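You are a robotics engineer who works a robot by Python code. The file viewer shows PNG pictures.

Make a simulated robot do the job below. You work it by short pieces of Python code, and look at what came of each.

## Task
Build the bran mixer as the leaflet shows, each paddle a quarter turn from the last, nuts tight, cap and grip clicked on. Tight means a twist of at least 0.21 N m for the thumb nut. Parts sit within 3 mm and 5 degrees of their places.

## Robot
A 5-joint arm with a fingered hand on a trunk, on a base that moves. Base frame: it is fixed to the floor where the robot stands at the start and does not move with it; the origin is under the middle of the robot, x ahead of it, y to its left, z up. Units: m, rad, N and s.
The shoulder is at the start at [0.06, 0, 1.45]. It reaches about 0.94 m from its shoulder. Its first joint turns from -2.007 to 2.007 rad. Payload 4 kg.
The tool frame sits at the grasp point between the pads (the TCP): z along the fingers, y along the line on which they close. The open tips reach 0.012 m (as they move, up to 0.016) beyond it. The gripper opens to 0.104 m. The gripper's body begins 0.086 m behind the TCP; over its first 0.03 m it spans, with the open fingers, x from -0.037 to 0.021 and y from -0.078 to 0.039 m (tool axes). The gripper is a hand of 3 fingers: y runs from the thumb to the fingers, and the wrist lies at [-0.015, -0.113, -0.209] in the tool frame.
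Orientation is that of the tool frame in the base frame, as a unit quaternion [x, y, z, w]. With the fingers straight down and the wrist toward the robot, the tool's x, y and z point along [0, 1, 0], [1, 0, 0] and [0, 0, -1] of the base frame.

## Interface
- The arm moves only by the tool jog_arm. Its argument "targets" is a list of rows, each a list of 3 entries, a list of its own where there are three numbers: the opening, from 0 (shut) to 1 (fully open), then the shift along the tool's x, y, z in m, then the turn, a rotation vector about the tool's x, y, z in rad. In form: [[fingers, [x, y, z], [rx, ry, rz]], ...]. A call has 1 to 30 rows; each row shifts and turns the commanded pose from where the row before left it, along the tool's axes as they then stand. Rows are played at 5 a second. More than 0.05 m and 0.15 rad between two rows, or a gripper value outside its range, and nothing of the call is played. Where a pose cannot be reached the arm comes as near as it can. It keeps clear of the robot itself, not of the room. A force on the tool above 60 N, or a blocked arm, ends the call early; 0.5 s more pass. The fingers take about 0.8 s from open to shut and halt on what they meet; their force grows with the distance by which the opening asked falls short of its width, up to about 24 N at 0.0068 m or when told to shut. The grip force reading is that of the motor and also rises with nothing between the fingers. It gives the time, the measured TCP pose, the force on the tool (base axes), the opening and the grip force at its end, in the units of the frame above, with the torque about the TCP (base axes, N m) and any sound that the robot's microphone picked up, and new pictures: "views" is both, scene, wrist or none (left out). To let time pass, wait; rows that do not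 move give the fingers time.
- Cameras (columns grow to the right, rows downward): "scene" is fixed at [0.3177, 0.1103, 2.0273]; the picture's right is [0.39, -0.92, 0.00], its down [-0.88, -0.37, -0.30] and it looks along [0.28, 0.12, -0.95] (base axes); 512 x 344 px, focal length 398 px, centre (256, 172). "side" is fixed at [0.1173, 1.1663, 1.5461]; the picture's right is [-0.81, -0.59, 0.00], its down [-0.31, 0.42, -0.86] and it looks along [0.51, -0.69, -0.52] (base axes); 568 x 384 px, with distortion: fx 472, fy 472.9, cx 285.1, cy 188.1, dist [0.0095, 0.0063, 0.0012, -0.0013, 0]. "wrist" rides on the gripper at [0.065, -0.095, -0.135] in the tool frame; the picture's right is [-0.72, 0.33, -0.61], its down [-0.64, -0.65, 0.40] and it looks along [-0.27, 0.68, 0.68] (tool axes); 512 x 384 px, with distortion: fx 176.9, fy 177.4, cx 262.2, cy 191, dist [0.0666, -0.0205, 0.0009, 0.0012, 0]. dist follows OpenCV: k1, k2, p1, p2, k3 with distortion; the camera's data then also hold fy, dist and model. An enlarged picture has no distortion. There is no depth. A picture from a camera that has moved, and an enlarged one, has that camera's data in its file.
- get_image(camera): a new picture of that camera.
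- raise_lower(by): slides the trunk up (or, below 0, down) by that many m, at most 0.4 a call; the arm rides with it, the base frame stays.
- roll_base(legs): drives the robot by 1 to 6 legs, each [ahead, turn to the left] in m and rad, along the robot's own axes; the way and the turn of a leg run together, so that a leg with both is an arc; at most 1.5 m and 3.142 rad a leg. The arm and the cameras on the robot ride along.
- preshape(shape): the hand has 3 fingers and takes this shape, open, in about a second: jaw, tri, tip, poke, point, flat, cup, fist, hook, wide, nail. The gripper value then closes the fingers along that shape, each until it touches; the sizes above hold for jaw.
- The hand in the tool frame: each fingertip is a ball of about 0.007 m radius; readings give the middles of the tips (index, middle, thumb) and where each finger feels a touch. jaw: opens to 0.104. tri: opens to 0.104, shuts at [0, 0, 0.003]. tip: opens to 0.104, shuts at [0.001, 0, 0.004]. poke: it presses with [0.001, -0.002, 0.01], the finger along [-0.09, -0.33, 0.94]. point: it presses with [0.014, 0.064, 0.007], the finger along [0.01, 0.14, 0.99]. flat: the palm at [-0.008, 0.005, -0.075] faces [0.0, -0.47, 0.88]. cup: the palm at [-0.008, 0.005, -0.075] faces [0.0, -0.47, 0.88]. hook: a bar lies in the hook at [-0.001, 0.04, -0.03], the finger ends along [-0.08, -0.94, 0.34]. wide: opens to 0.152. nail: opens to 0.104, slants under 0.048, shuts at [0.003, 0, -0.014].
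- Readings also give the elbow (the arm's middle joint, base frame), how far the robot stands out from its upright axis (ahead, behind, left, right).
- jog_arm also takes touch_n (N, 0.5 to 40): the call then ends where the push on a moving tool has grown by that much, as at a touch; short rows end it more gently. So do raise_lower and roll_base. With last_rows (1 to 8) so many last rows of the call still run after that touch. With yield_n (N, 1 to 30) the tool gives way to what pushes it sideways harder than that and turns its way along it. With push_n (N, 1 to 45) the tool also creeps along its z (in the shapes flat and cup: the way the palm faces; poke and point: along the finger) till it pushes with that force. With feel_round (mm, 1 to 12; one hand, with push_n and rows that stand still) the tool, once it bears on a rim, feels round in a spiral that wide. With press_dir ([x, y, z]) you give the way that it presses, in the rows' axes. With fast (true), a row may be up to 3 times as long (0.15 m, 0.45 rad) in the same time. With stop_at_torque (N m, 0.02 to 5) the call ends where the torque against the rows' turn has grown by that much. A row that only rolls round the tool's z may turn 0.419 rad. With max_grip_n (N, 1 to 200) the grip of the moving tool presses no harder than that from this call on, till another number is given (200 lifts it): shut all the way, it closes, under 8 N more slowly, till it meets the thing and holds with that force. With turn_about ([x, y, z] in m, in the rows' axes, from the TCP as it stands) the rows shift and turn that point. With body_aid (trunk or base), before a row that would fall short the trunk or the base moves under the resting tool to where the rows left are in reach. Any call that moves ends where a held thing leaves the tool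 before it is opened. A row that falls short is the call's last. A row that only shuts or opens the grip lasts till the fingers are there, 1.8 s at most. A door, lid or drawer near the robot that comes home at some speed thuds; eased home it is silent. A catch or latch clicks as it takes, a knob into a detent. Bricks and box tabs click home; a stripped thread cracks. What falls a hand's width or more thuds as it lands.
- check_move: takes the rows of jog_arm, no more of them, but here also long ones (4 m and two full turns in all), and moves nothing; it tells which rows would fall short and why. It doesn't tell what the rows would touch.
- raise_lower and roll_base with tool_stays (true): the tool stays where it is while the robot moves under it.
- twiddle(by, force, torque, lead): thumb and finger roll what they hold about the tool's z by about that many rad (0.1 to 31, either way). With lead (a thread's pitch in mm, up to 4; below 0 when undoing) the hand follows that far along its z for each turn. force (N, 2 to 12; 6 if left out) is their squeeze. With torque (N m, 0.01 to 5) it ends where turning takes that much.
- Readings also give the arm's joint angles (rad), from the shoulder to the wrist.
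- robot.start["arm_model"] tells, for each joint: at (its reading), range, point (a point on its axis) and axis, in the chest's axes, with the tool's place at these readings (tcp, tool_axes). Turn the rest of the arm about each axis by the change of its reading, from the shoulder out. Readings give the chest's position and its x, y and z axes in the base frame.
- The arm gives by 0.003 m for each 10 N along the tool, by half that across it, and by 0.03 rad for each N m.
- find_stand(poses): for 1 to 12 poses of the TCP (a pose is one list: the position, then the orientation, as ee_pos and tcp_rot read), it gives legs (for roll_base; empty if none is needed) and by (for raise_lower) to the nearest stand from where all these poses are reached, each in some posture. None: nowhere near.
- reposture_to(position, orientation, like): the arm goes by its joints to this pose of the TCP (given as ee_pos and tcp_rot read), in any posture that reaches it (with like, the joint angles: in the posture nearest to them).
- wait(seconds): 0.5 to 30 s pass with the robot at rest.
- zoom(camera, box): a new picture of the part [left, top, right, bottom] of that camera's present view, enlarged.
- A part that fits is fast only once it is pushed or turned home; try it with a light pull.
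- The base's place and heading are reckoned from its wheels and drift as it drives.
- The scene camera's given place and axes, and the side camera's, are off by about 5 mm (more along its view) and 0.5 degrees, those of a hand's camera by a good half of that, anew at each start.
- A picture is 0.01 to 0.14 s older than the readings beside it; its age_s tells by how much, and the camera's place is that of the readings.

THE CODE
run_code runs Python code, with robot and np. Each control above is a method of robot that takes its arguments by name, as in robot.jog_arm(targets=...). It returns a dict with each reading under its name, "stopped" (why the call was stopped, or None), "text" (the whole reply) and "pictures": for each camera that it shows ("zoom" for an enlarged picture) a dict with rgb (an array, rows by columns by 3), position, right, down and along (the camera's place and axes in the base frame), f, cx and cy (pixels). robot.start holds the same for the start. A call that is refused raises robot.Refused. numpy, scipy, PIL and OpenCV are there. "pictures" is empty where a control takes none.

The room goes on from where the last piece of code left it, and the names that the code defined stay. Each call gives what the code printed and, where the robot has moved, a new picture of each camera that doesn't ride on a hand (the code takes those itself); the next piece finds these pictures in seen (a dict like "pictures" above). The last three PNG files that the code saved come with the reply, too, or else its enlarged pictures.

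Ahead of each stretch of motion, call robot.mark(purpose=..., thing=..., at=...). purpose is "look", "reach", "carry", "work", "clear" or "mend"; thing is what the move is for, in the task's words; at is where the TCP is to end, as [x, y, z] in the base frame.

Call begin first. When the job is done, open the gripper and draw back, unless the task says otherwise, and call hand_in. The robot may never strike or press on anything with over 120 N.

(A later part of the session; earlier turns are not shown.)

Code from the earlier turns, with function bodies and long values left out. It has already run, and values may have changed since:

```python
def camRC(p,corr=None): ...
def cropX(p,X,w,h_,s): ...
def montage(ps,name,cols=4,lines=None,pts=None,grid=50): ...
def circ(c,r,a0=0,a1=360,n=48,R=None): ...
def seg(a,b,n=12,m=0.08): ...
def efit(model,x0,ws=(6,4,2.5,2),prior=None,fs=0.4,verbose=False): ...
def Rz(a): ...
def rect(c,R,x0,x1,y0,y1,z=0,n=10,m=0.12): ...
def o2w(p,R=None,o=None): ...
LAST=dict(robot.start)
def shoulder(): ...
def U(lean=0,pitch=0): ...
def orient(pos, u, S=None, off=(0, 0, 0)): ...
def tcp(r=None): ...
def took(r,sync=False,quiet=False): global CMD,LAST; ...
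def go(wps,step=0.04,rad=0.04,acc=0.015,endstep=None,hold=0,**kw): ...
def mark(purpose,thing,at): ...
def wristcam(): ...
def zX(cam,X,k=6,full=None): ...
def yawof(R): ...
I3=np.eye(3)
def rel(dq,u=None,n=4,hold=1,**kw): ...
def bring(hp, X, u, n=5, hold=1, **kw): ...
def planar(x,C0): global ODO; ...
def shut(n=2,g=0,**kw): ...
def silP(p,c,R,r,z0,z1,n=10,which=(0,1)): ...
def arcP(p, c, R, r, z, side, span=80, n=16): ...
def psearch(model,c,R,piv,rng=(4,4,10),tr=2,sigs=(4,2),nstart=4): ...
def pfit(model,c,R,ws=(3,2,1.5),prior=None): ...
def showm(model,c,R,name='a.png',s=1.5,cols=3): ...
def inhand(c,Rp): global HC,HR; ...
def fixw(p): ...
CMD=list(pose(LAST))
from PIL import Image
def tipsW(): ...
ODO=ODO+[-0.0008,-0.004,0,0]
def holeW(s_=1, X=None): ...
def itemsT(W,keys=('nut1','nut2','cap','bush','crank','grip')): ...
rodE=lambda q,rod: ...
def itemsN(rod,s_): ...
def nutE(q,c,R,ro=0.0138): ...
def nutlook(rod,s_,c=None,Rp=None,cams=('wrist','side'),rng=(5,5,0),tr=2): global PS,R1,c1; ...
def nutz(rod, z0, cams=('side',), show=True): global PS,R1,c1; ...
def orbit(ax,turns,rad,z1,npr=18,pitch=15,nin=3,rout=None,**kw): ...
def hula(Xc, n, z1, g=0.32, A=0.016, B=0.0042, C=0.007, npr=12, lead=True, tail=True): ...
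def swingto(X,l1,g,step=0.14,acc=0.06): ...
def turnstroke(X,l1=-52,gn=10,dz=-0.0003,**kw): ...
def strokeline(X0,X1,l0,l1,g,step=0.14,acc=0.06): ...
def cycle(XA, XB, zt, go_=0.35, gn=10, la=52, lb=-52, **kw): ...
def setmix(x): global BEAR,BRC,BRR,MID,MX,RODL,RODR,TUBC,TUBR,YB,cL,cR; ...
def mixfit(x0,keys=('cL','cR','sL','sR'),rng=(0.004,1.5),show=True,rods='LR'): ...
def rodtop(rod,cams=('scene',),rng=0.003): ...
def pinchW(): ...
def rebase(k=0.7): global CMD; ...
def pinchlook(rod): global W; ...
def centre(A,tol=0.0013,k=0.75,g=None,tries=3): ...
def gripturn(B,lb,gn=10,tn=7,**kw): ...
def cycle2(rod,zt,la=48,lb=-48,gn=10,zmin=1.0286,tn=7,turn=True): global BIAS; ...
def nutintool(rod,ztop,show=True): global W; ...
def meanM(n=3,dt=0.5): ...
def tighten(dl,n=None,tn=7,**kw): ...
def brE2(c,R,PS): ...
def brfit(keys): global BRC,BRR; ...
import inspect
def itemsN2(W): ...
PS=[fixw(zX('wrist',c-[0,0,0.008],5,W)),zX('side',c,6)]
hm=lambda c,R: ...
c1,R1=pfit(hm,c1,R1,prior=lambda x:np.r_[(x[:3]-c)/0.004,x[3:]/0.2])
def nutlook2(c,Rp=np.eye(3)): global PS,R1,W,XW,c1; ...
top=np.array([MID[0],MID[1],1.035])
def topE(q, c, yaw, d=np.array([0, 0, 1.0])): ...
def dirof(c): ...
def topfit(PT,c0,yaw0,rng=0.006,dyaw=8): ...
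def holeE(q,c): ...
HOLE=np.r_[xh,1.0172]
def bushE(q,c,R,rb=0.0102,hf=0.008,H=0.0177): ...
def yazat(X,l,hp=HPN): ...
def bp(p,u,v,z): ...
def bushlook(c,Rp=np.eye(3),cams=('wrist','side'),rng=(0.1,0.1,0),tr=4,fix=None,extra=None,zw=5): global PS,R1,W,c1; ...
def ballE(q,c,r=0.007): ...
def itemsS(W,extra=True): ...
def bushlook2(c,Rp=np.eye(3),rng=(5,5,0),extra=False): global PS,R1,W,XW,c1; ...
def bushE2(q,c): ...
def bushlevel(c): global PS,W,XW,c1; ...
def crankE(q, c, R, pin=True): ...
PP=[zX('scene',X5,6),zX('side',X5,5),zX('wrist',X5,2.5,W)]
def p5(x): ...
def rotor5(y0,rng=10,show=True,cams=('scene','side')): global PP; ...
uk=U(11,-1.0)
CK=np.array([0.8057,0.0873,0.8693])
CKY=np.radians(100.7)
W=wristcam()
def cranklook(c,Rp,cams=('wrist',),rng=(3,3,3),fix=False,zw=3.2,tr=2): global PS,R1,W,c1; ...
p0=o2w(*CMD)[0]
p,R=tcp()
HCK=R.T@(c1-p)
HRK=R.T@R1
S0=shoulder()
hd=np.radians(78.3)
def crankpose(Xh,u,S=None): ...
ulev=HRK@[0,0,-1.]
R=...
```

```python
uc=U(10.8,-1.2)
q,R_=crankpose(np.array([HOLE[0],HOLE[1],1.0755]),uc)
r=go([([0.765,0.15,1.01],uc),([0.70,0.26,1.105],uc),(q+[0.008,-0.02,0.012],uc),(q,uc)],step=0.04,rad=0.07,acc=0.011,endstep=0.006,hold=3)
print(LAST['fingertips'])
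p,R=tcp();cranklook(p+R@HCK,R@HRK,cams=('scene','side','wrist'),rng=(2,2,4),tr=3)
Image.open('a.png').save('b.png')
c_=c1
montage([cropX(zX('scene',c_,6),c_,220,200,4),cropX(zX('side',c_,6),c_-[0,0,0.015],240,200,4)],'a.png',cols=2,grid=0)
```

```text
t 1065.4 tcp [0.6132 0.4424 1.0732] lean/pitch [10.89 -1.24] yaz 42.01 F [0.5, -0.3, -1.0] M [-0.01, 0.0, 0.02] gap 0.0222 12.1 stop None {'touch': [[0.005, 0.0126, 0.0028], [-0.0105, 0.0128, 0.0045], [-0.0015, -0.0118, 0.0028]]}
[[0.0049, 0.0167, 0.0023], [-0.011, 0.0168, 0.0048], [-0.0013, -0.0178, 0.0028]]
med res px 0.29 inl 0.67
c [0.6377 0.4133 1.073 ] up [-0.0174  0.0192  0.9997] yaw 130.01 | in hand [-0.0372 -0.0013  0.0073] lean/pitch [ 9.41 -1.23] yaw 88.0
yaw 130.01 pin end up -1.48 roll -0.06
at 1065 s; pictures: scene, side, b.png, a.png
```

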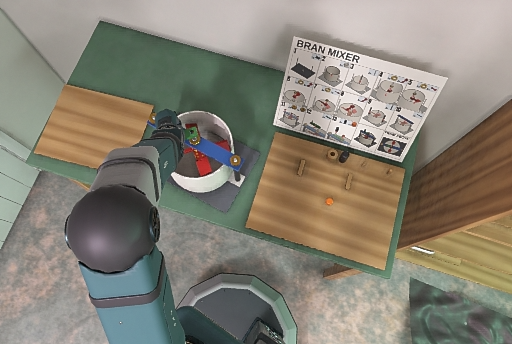

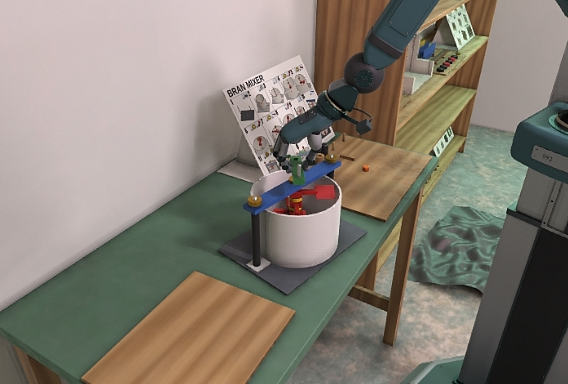

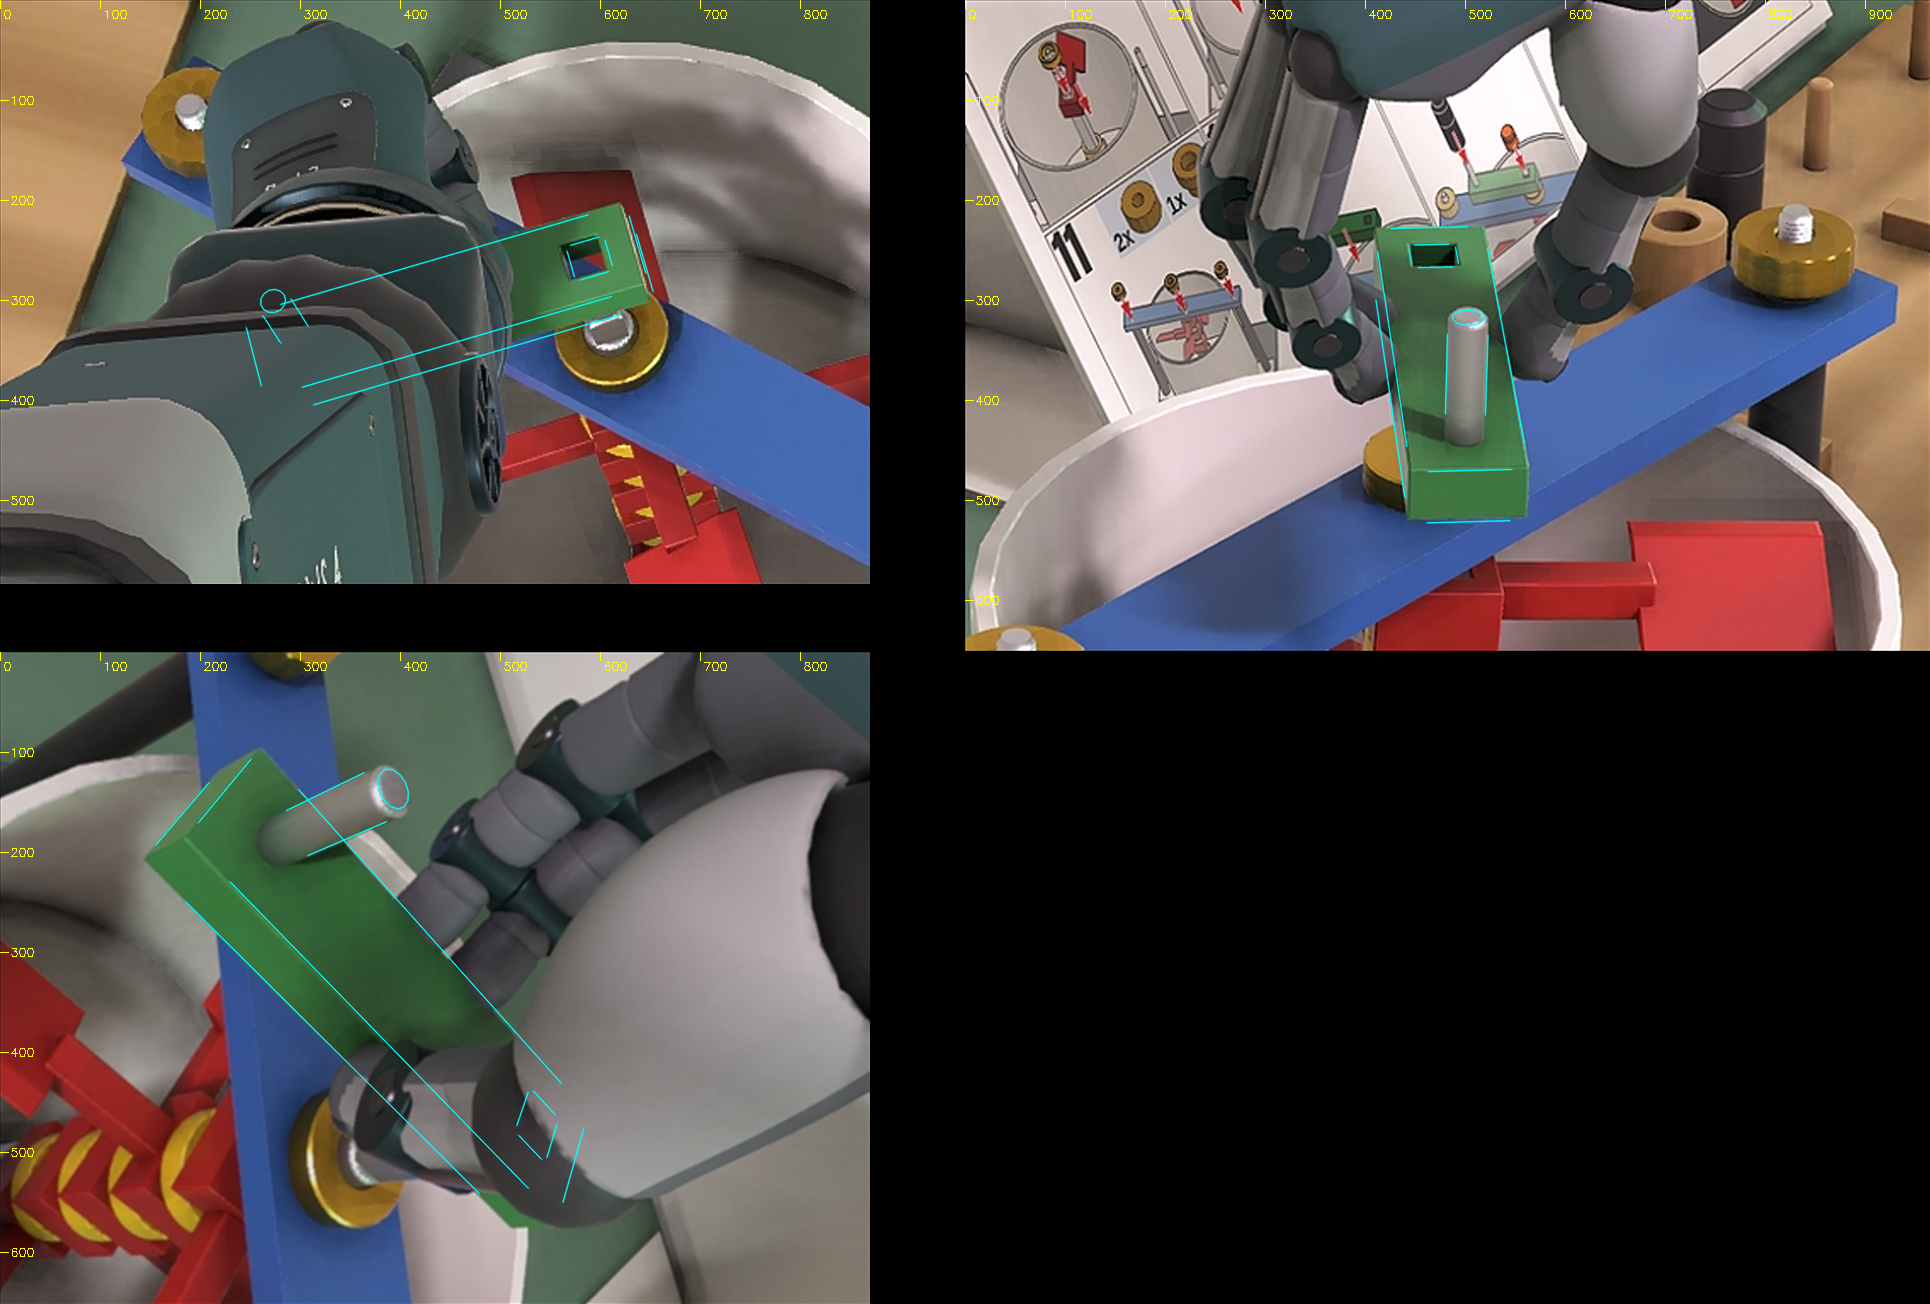

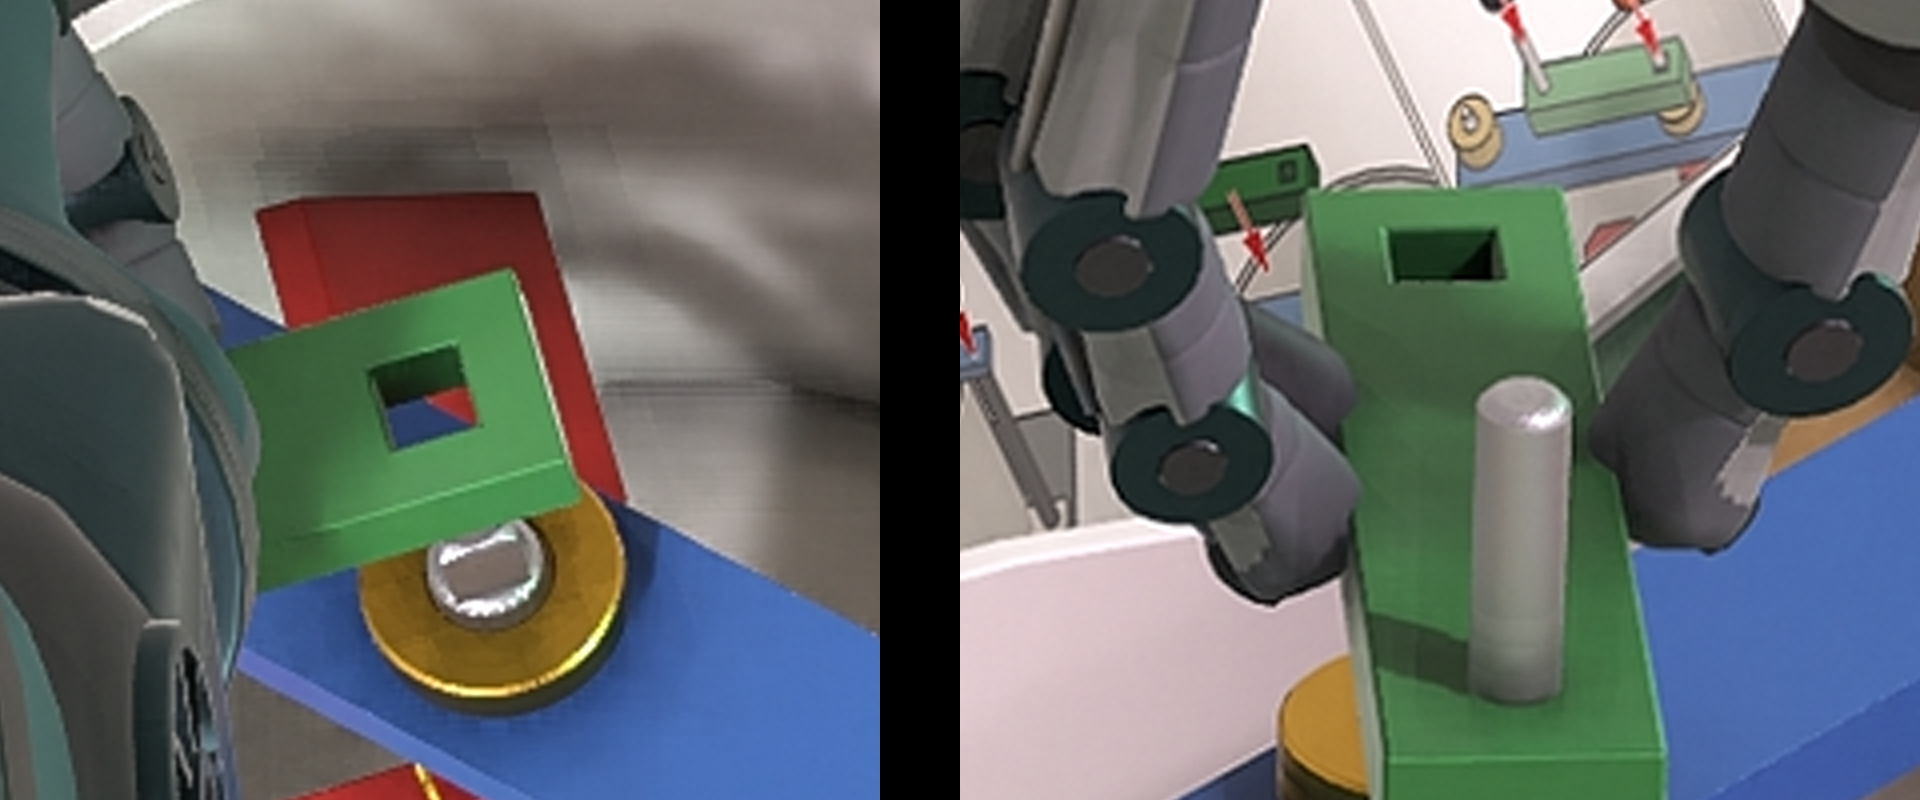

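```python
ST,SY=topfit(PP,np.array([HOLE[0],HOLE[1],1.0524]),np.radians(133),rng=0.001,dyaw=6)
montage([cropX(q_,top,140,140,5) for q_ in PP],'b.png',cols=2,grid=0,lines={i:topE(q_,ST,SY) for i,q_ in enumerate(PP)})
def crankS(q,c,R):
    P=lambda *v:c+R@np.array(v)
    if q['cam']=='scene':
        return [seg(P(-0.011,-0.0119,0),P(0.016,-0.0119,0),12),seg(P(-0.011,0.0117,0),P(0.016,0.0117,0),12),seg(P(-0.011,0.012,-0.012),P(0.016,0.012,-0.012),10),seg(P(-0.0126,-0.01,0),P(-0.0126,0.01,0),8)]+rect(c,R,-0.005,0.005,-0.005,0.005,n=6)
    return crankE(q,c,R)
def crankfix(c,Rp,rng=(1,1,2),tr=1.5,hole=True):
    global PS,c1,R1
    m_=c+Rp@[0.03,0,0];PS=[zX('scene',c,6),zX('side',m_,6)]
    hm=lambda c,R:[(q,Q) for q in PS for Q in crankS(q,c,R)]
    c1,R1=psearch(hm,c,Rp,c,rng=rng,tr=tr,nstart=2);c1,R1=pfit(hm,c1,R1,ws=(2,1.5),prior=lambda x:np.r_[(x[:3]-c)/0.004,x[3:]/0.05])
    ims=[cropX(PS[0],c1,200,200,4.2),cropX(PS[1],c1+R1@[0.04,0,0],250,240,3.5)]
    montage(ims,'a.png',cols=2,grid=0,lines={i:crankS(q,c1,R1)+[circ(ST,0.004)] for i,q in enumerate(PS)})
    b=c1-0.012*R1[:,2]
    print('hole top',c1.round(4),'bottom - ST',((b-ST)*1000).round(2),'yaw',np.degrees(yawof(R1)).round(2),'pin end up',np.degrees(R1[2,0]).round(2),'roll',np.degrees(R1[2,1]).round(2));return b
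b=crankfix(c1,R1)
```

```text
med res px 0.53 inl 0.56
shaft top [0.6361 0.4143 1.0514] yaw 130.22
med res px 0.38 inl 0.74
hole top [0.6372 0.4143 1.0737] bottom - ST [ 1.34 -0.1  10.29] yaw 130.01 pin end up -1.14 roll -0.5
at 1065 s; pictures: b.png, a.png
```

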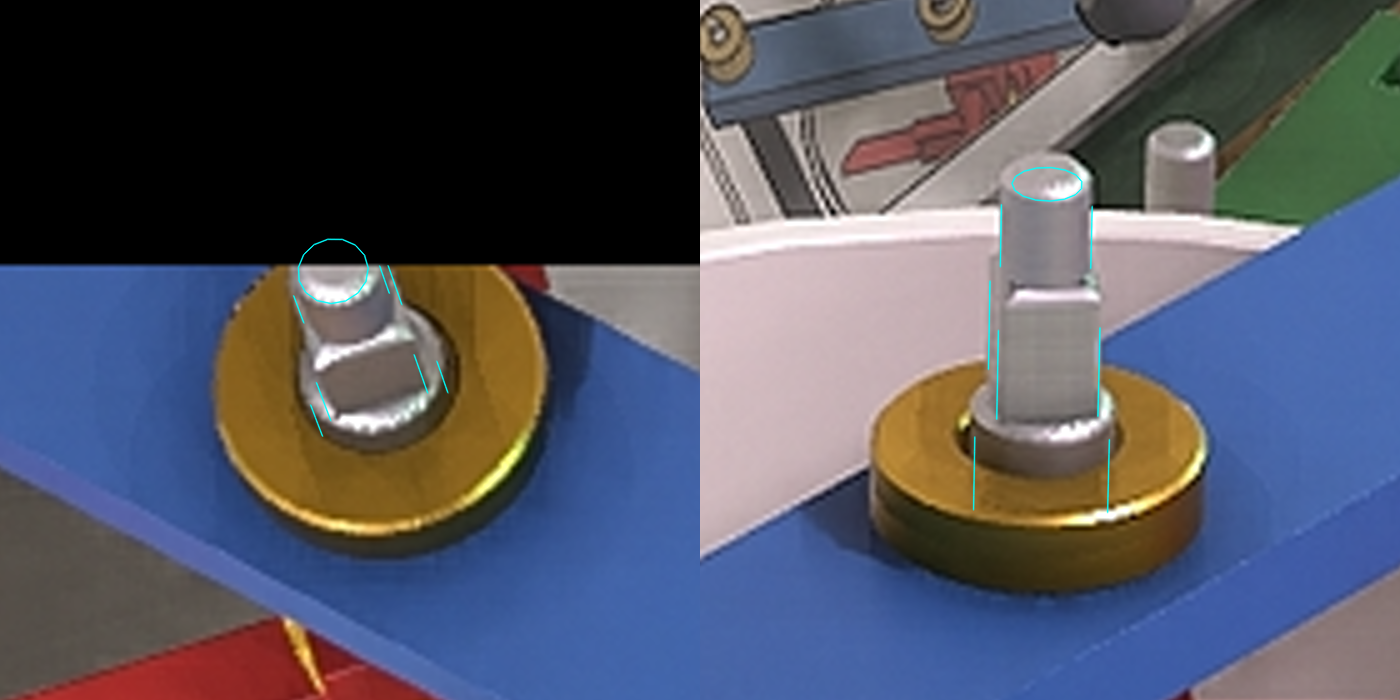

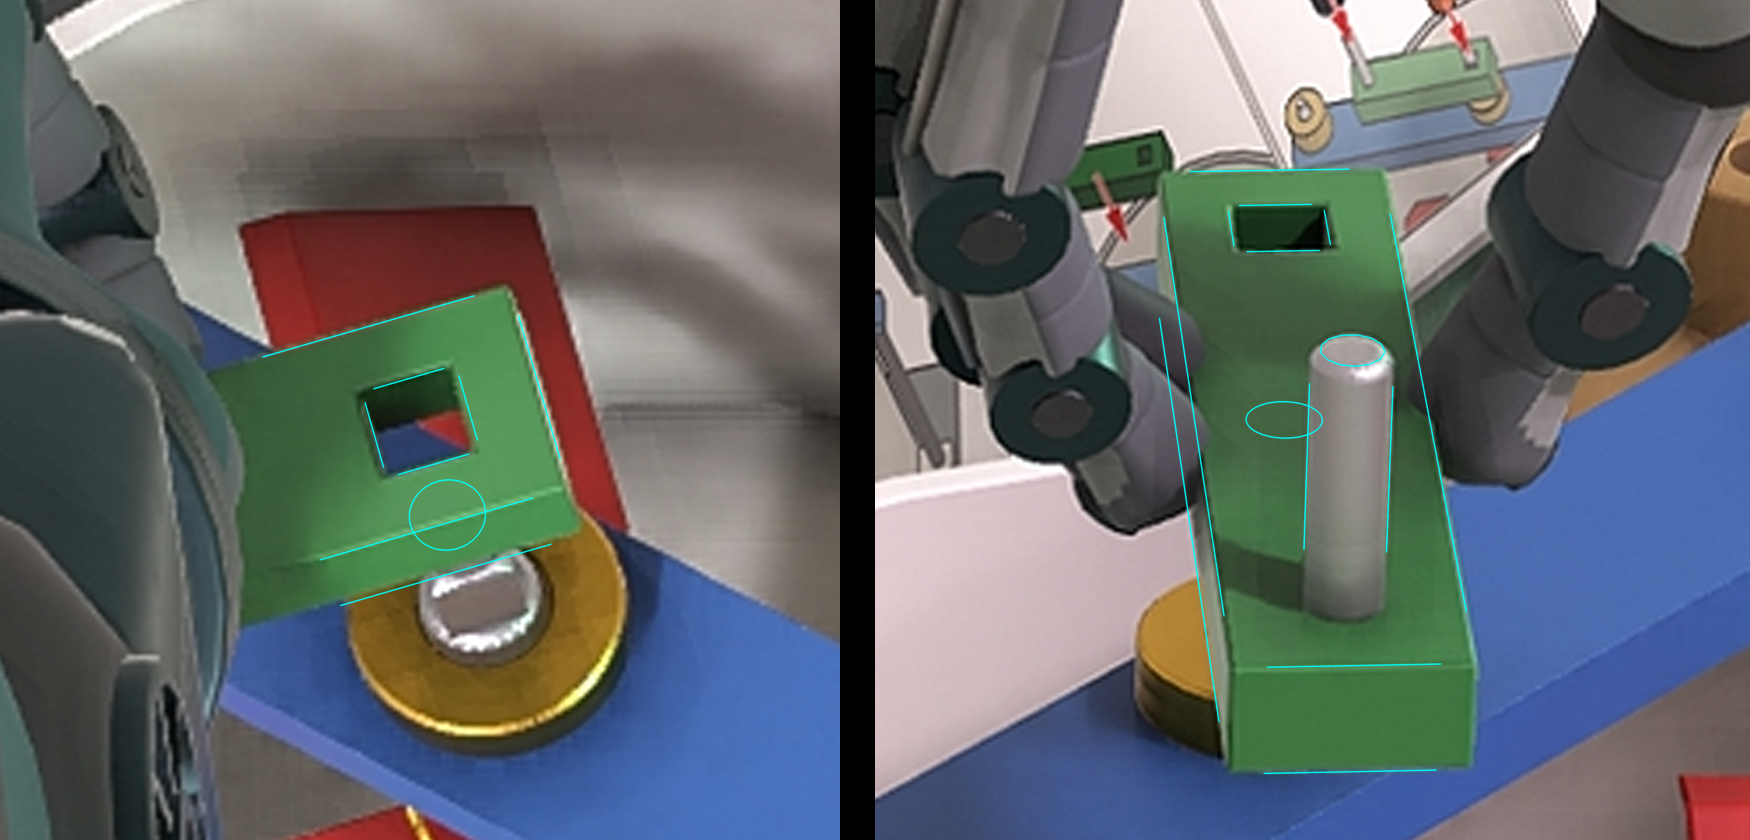

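```python
def topE2(q,c,yaw):
    R=Rz(yaw);L=[circ(c,0.0031,n=16)]+silP(q,c,R,0.004,-0.009,-0.0015,6)+silP(q,c,R,0.0065,-0.0272,-0.0245,3)+[arcP(q,c,I3,0.0065,-0.0276,1,70,10)]
    v=(camRC(q)[1]-c)@R
    for sx in(1,-1):
        for sy in(1,-1):
            if sx*v[0]>0 or sy*v[1]>0:L.append(seg(c+R@[sx*0.0044,sy*0.0044,-0.0112],c+R@[sx*0.0044,sy*0.0044,-0.022],6))
    if q['cam']=='scene':L+=[seg(c+R@[-0.0035,0.0045,z_],c+R@[0.0035,0.0045,z_],6) for z_ in(-0.023,)]
    return L
x=efit(lambda x:[(q,Q) for q in PP for Q in topE2(q,np.array([x[0],x[1],1.0526]),x[2])],[0.6358,0.4144,np.radians(133)],ws=(2,1.5),verbose=True)
ST=np.array([x[0],x[1],1.0526]);SY=x[2];print(ST,np.degrees(SY))
ps_=PP+[PS[0]]
montage([cropX(q_,top,110,120,5.5) for q_ in ps_],'b.png',cols=3,grid=0,lines={i:topE2(q_,ST,SY) for i,q_ in enumerate(ps_)})
print((b-ST)*1000)
```

```text
med res px 0.53 inl 0.58
[0.6359 0.4144 1.0526] 133.67660109864877
[ 1.5483 -0.2288  9.1212]
at 1065 s; pictures: b.png
```

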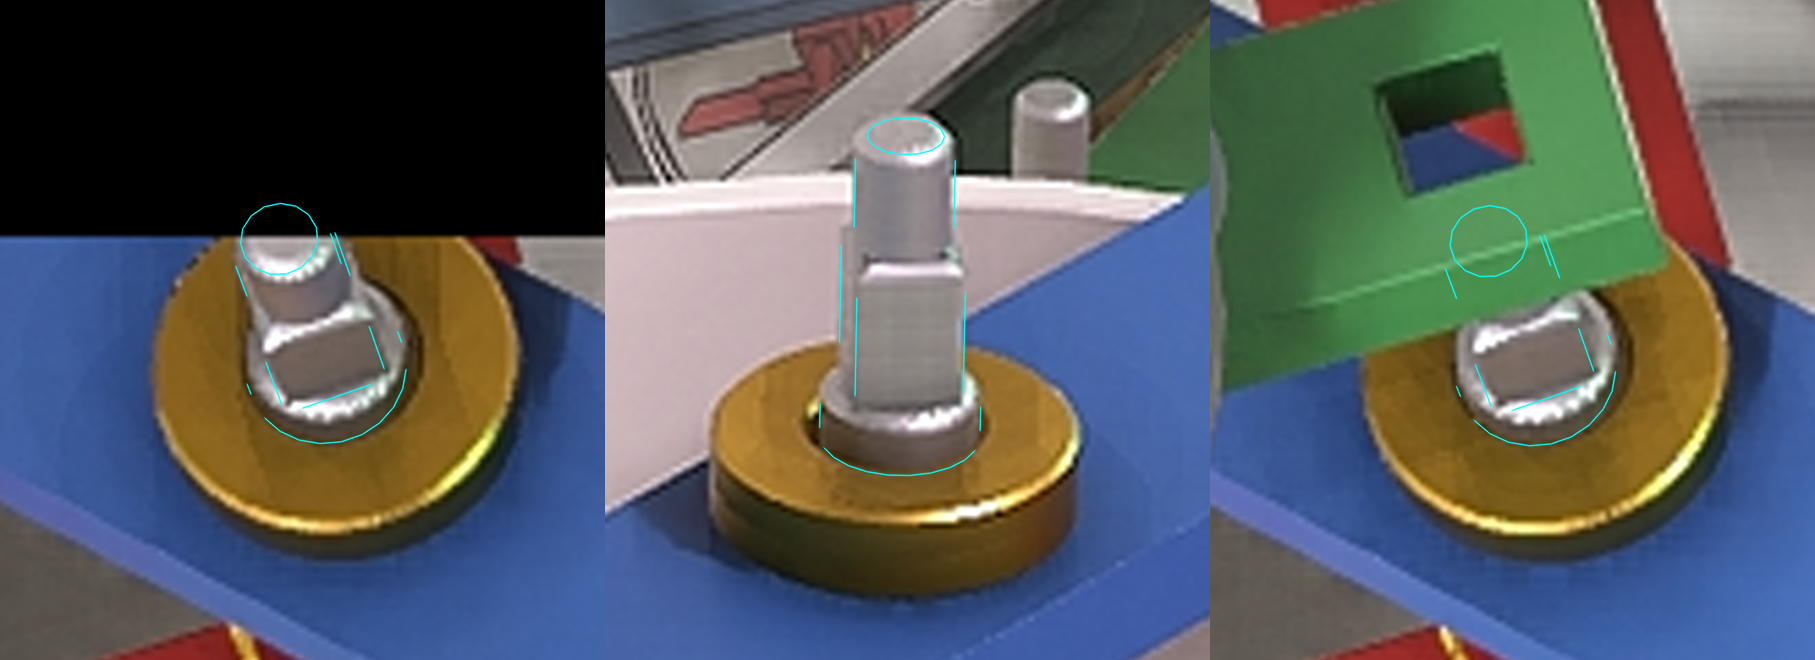

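```python
p,R=tcp();HCK=R.T@(c1-p);HRK=R.T@R1
pc,Rc=o2w(*CMD);u_=Rc.T@[0,0,-1.];l_=np.degrees(np.arctan2(u_[0],u_[2]));f_=np.degrees(np.arcsin(u_[1]))
uc=U(l_+0.9,f_)
tgt=c1+np.r_[0.8*(ST-b)[:2],-0.0066]
r=bring(HCK,tgt,uc,n=3,hold=2)
p,R=tcp();b=crankfix(p+R@HCK,R@HRK)
```

```text
t 1066.5 tcp [0.61   0.4415 1.0672] lean/pitch [11.42 -1.12] yaz 42.99 F [-0.3, -0.3, -1.3] M [-0.01, -0.04, 0.0] gap 0.0222 12.1 stop None {'touch': [[0.0066, 0.012, 0.0036], [-0.0112, 0.0117, 0.0032], [-0.0004, -0.0125, 0.0037]]}
med res px 0.31 inl 0.7
hole top [0.6357 0.4147 1.0675] bottom - ST [0.24 0.11 2.9 ] yaw 130.89 pin end up -1.83 roll -0.95
at 1067 s; pictures: scene, side, a.png
```

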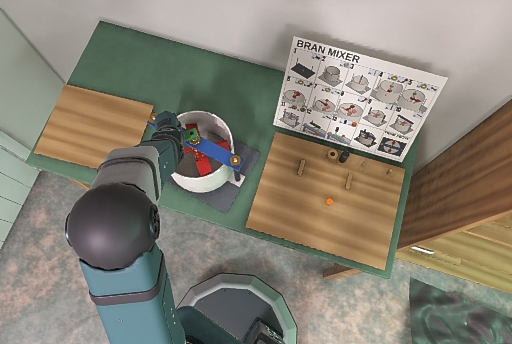

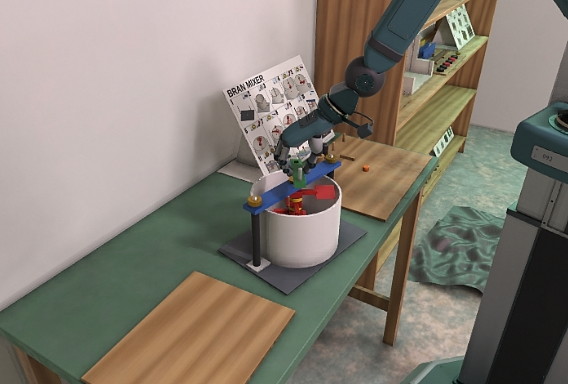

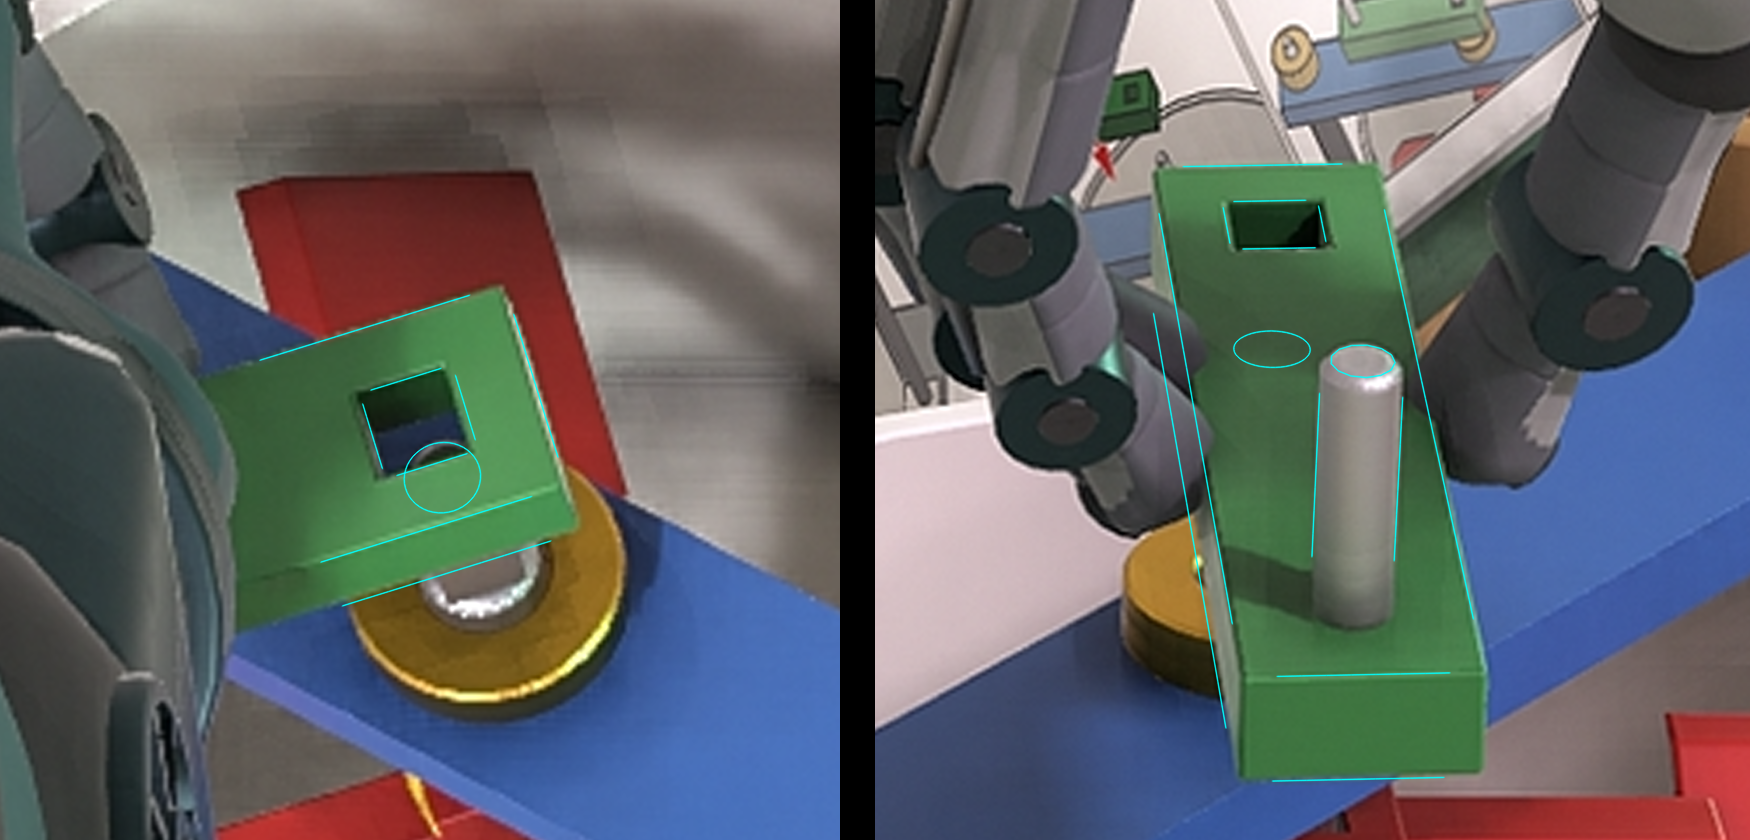

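```python
p,R=tcp();HCK=R.T@(c1-p);HRK=R.T@R1
r=rel([0.0001,-0.0001,-0.0108],n=5,hold=1,touch_n=2.5)
def crankS(q,c,R):
    P=lambda *v:c+R@np.array(v)
    if q['cam']=='scene':
        return [seg(P(-0.011,-0.0119,0),P(0.016,-0.0119,0),12),seg(P(-0.011,0.0117,0),P(0.016,0.0117,0),12),seg(P(-0.011,0.012,-0.012),P(0.016,0.012,-0.012),10),seg(P(-0.013,-0.01,0),P(-0.013,0.01,0),8)]+rect(c,R,-0.0052,0.0052,-0.0052,0.0052,n=7)
    L=[seg(P(-0.0105,0.0119,0),P(0.086,0.0119,0),24),seg(P(-0.0105,-0.0119,0),P(0.01,-0.0119,0),6),seg(P(0.06,-0.0119,0),P(0.086,-0.0119,0),8),seg(P(-0.013,-0.01,0),P(-0.013,0.01,0),8),seg(P(0.0875,-0.01,0),P(0.0875,0.01,0),8),seg(P(0.0875,-0.01,-0.012),P(0.0875,0.01,-0.012),8)]
    return L+rect(c,R,-0.0052,0.0052,-0.0052,0.0052,n=7)+[circ(P(0.0755,0,0.028),0.0031,n=14,R=R)]+silP(q,P(0.0755,0,0),R,0.004,0.004,0.026,8)
p,R=tcp();b=crankfix(p+R@HCK,R@HRK)
```

```text
t 1068.1 tcp [0.6097 0.4432 1.0558] lean/pitch [11.42 -1.12] yaz 42.99 F [0.5, 0.4, 0.3] M [-0.01, -0.03, 0.0] gap 0.0223 11.6 stop None {'touch': [[0.0053, 0.0122, 0.0038], [-0.0112, 0.0121, 0.0038], [-0.0007, -0.0121, 0.002]]}
med res px 0.29 inl 0.86
hole top [0.6338 0.4145 1.0565] bottom - ST [-1.83  0.05 -8.07] yaw 129.3 pin end up -1.09 roll -0.66
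at 1068 s; pictures: scene, side, a.png
```

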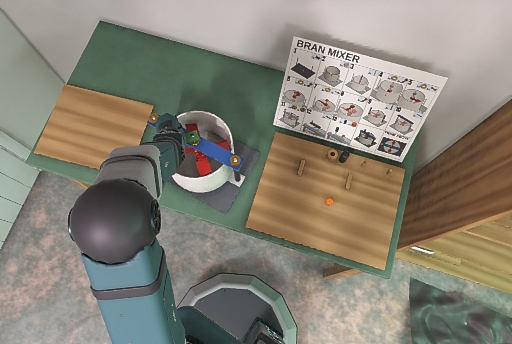

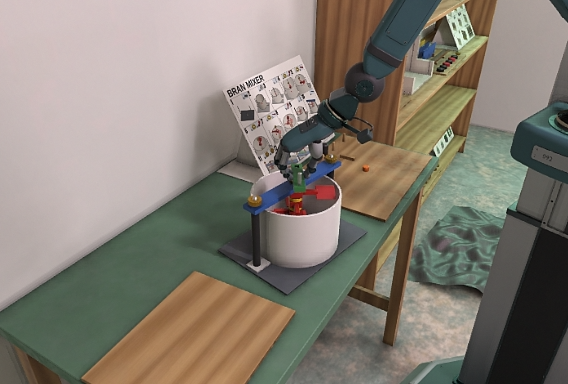

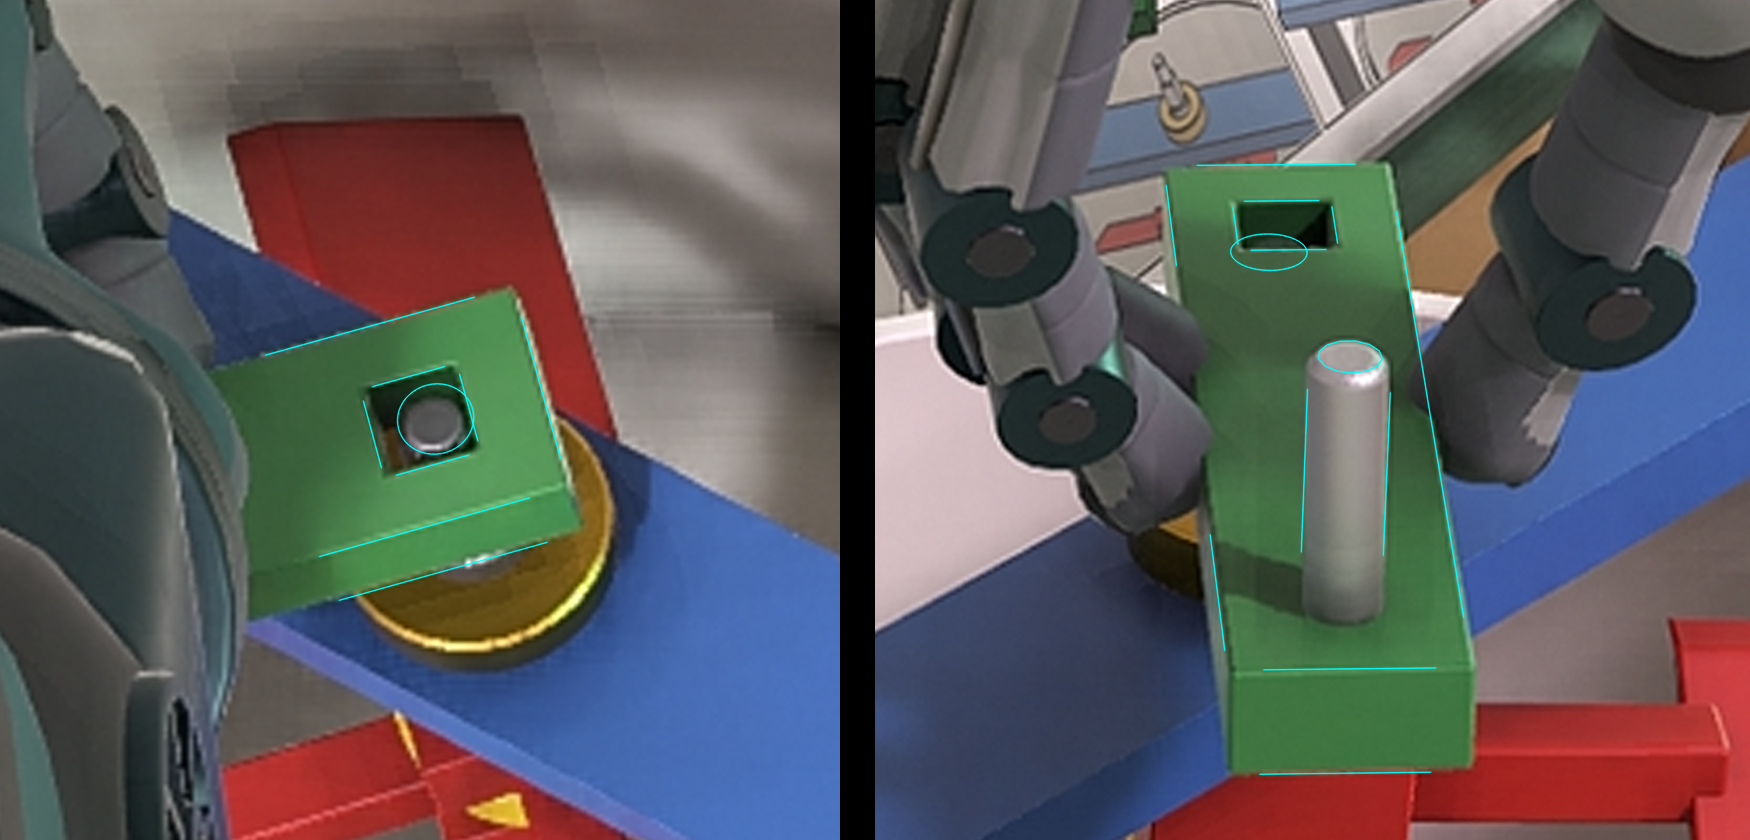

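```python
p,R=tcp();HCK=R.T@(c1-p);HRK=R.T@R1
pc,Rc=o2w(*CMD);u_=Rc.T@[0,0,-1.];l_=np.degrees(np.arctan2(u_[0],u_[2]));f_=np.degrees(np.arcsin(u_[1]))
uc=U(l_+1.4,f_)
r=bring(HCK,c1+np.array([0.0012,-0.0002,-0.0005]),uc,n=2,hold=2)
p,R=tcp();b=crankfix(p+R@HCK,R@HRK)
```

```text
t 1069.1 tcp [0.61   0.4405 1.0555] lean/pitch [12.93 -0.94] yaz 44.8 F [0.0, 0.6, -0.8] M [0.01, -0.04, 0.0] gap 0.0223 12.1 stop None {'touch': [[0.0064, 0.0124, 0.0019], [-0.011, 0.0109, 0.0039], [-0.0007, -0.0122, 0.0018]]}
med res px 0.28 inl 0.81
hole top [0.6352 0.4149 1.0561] bottom - ST [-0.29  0.2  -8.45] yaw 131.03 pin end up -2.46 roll -0.61
at 1069 s; pictures: scene, side, a.png
```

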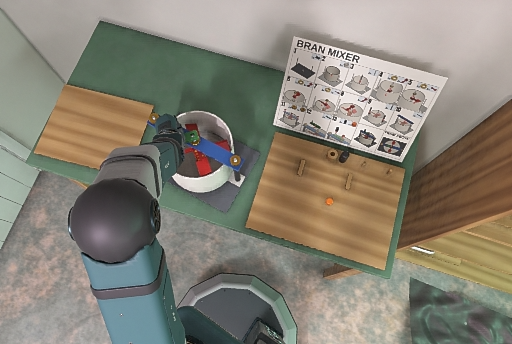

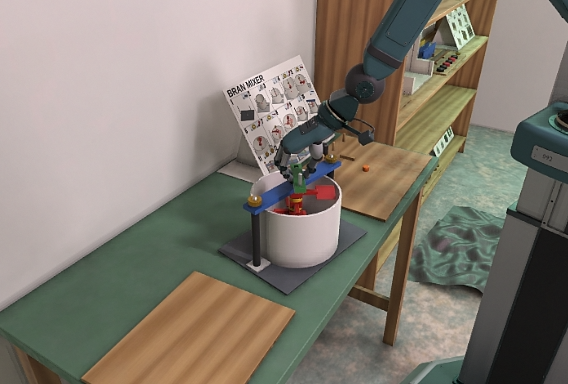

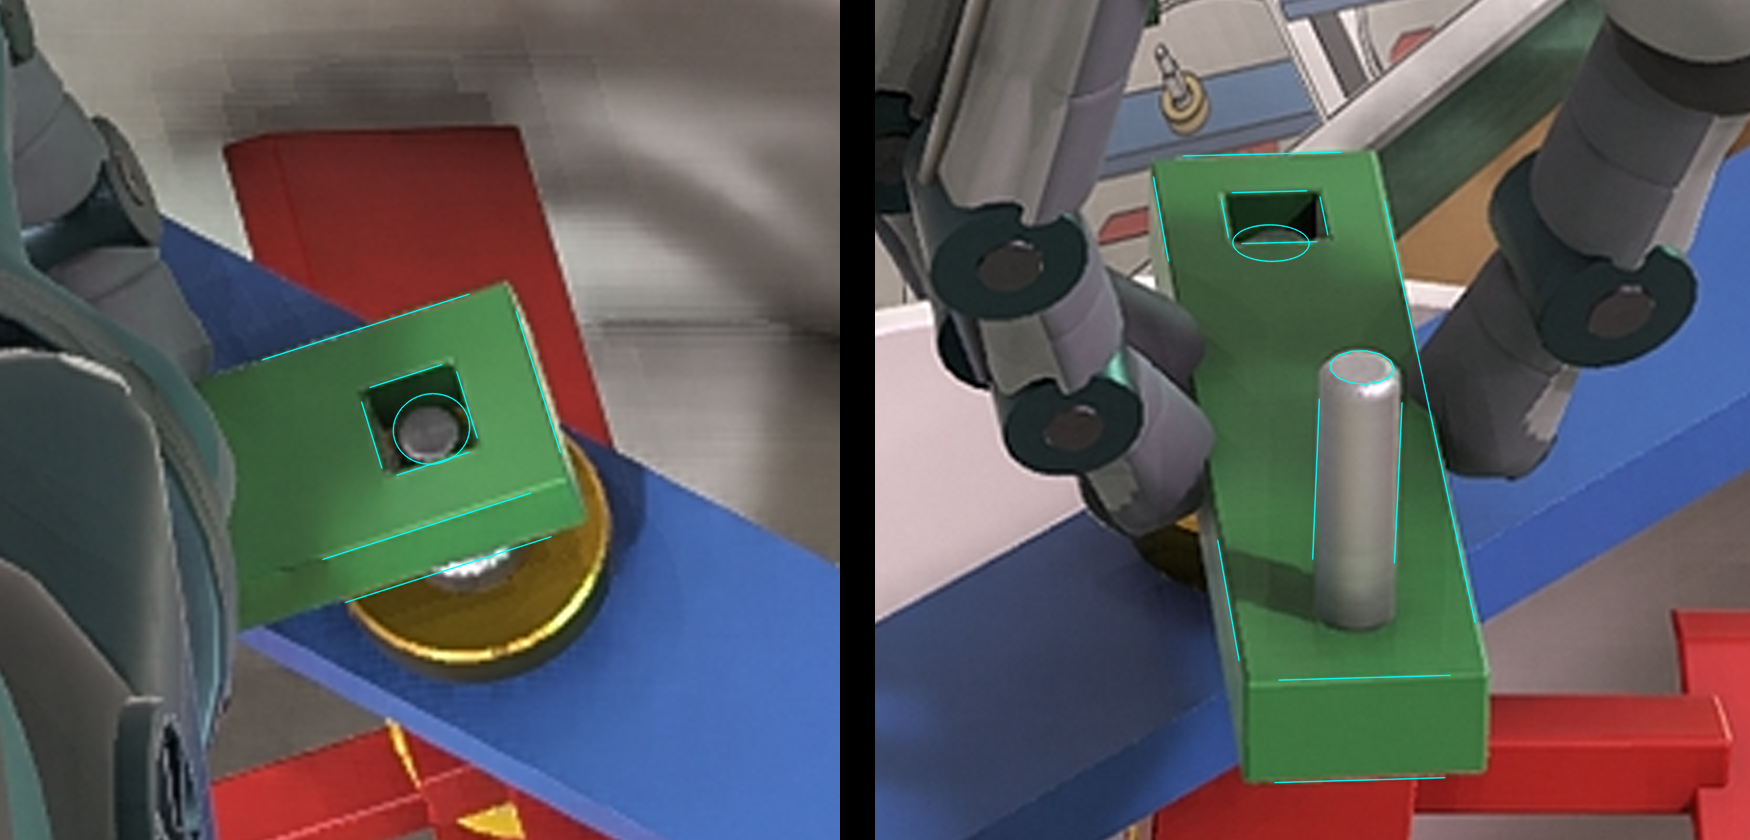

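```python
p,R=tcp();HCK=R.T@(c1-p);HRK=R.T@R1
r=rel([0.0001,-0.0001,-0.0045],n=3,hold=1,touch_n=2.5)
p,R=tcp();b=crankfix(p+R@HCK,R@HRK,rng=(3,3,2),tr=2)
```

```text
t 1070.1 tcp [0.6108 0.4409 1.051 ] lean/pitch [12.93 -0.94] yaz 44.8 F [0.0, -0.3, -1.0] M [0.0, 0.03, -0.03] gap 0.0215 12.2 stop None {'touch': [[0.0056, 0.0119, 0.0034], [-0.0112, 0.0115, 0.0044], [-0.0005, -0.0121, 0.0031]]}
med res px 0.33 inl 0.83
hole top [0.6361 0.4142 1.0515] bottom - ST [  0.72  -0.39 -13.09] yaw 131.9 pin end up -2.47 roll -1.01
at 1070 s; pictures: scene, side, a.png
```

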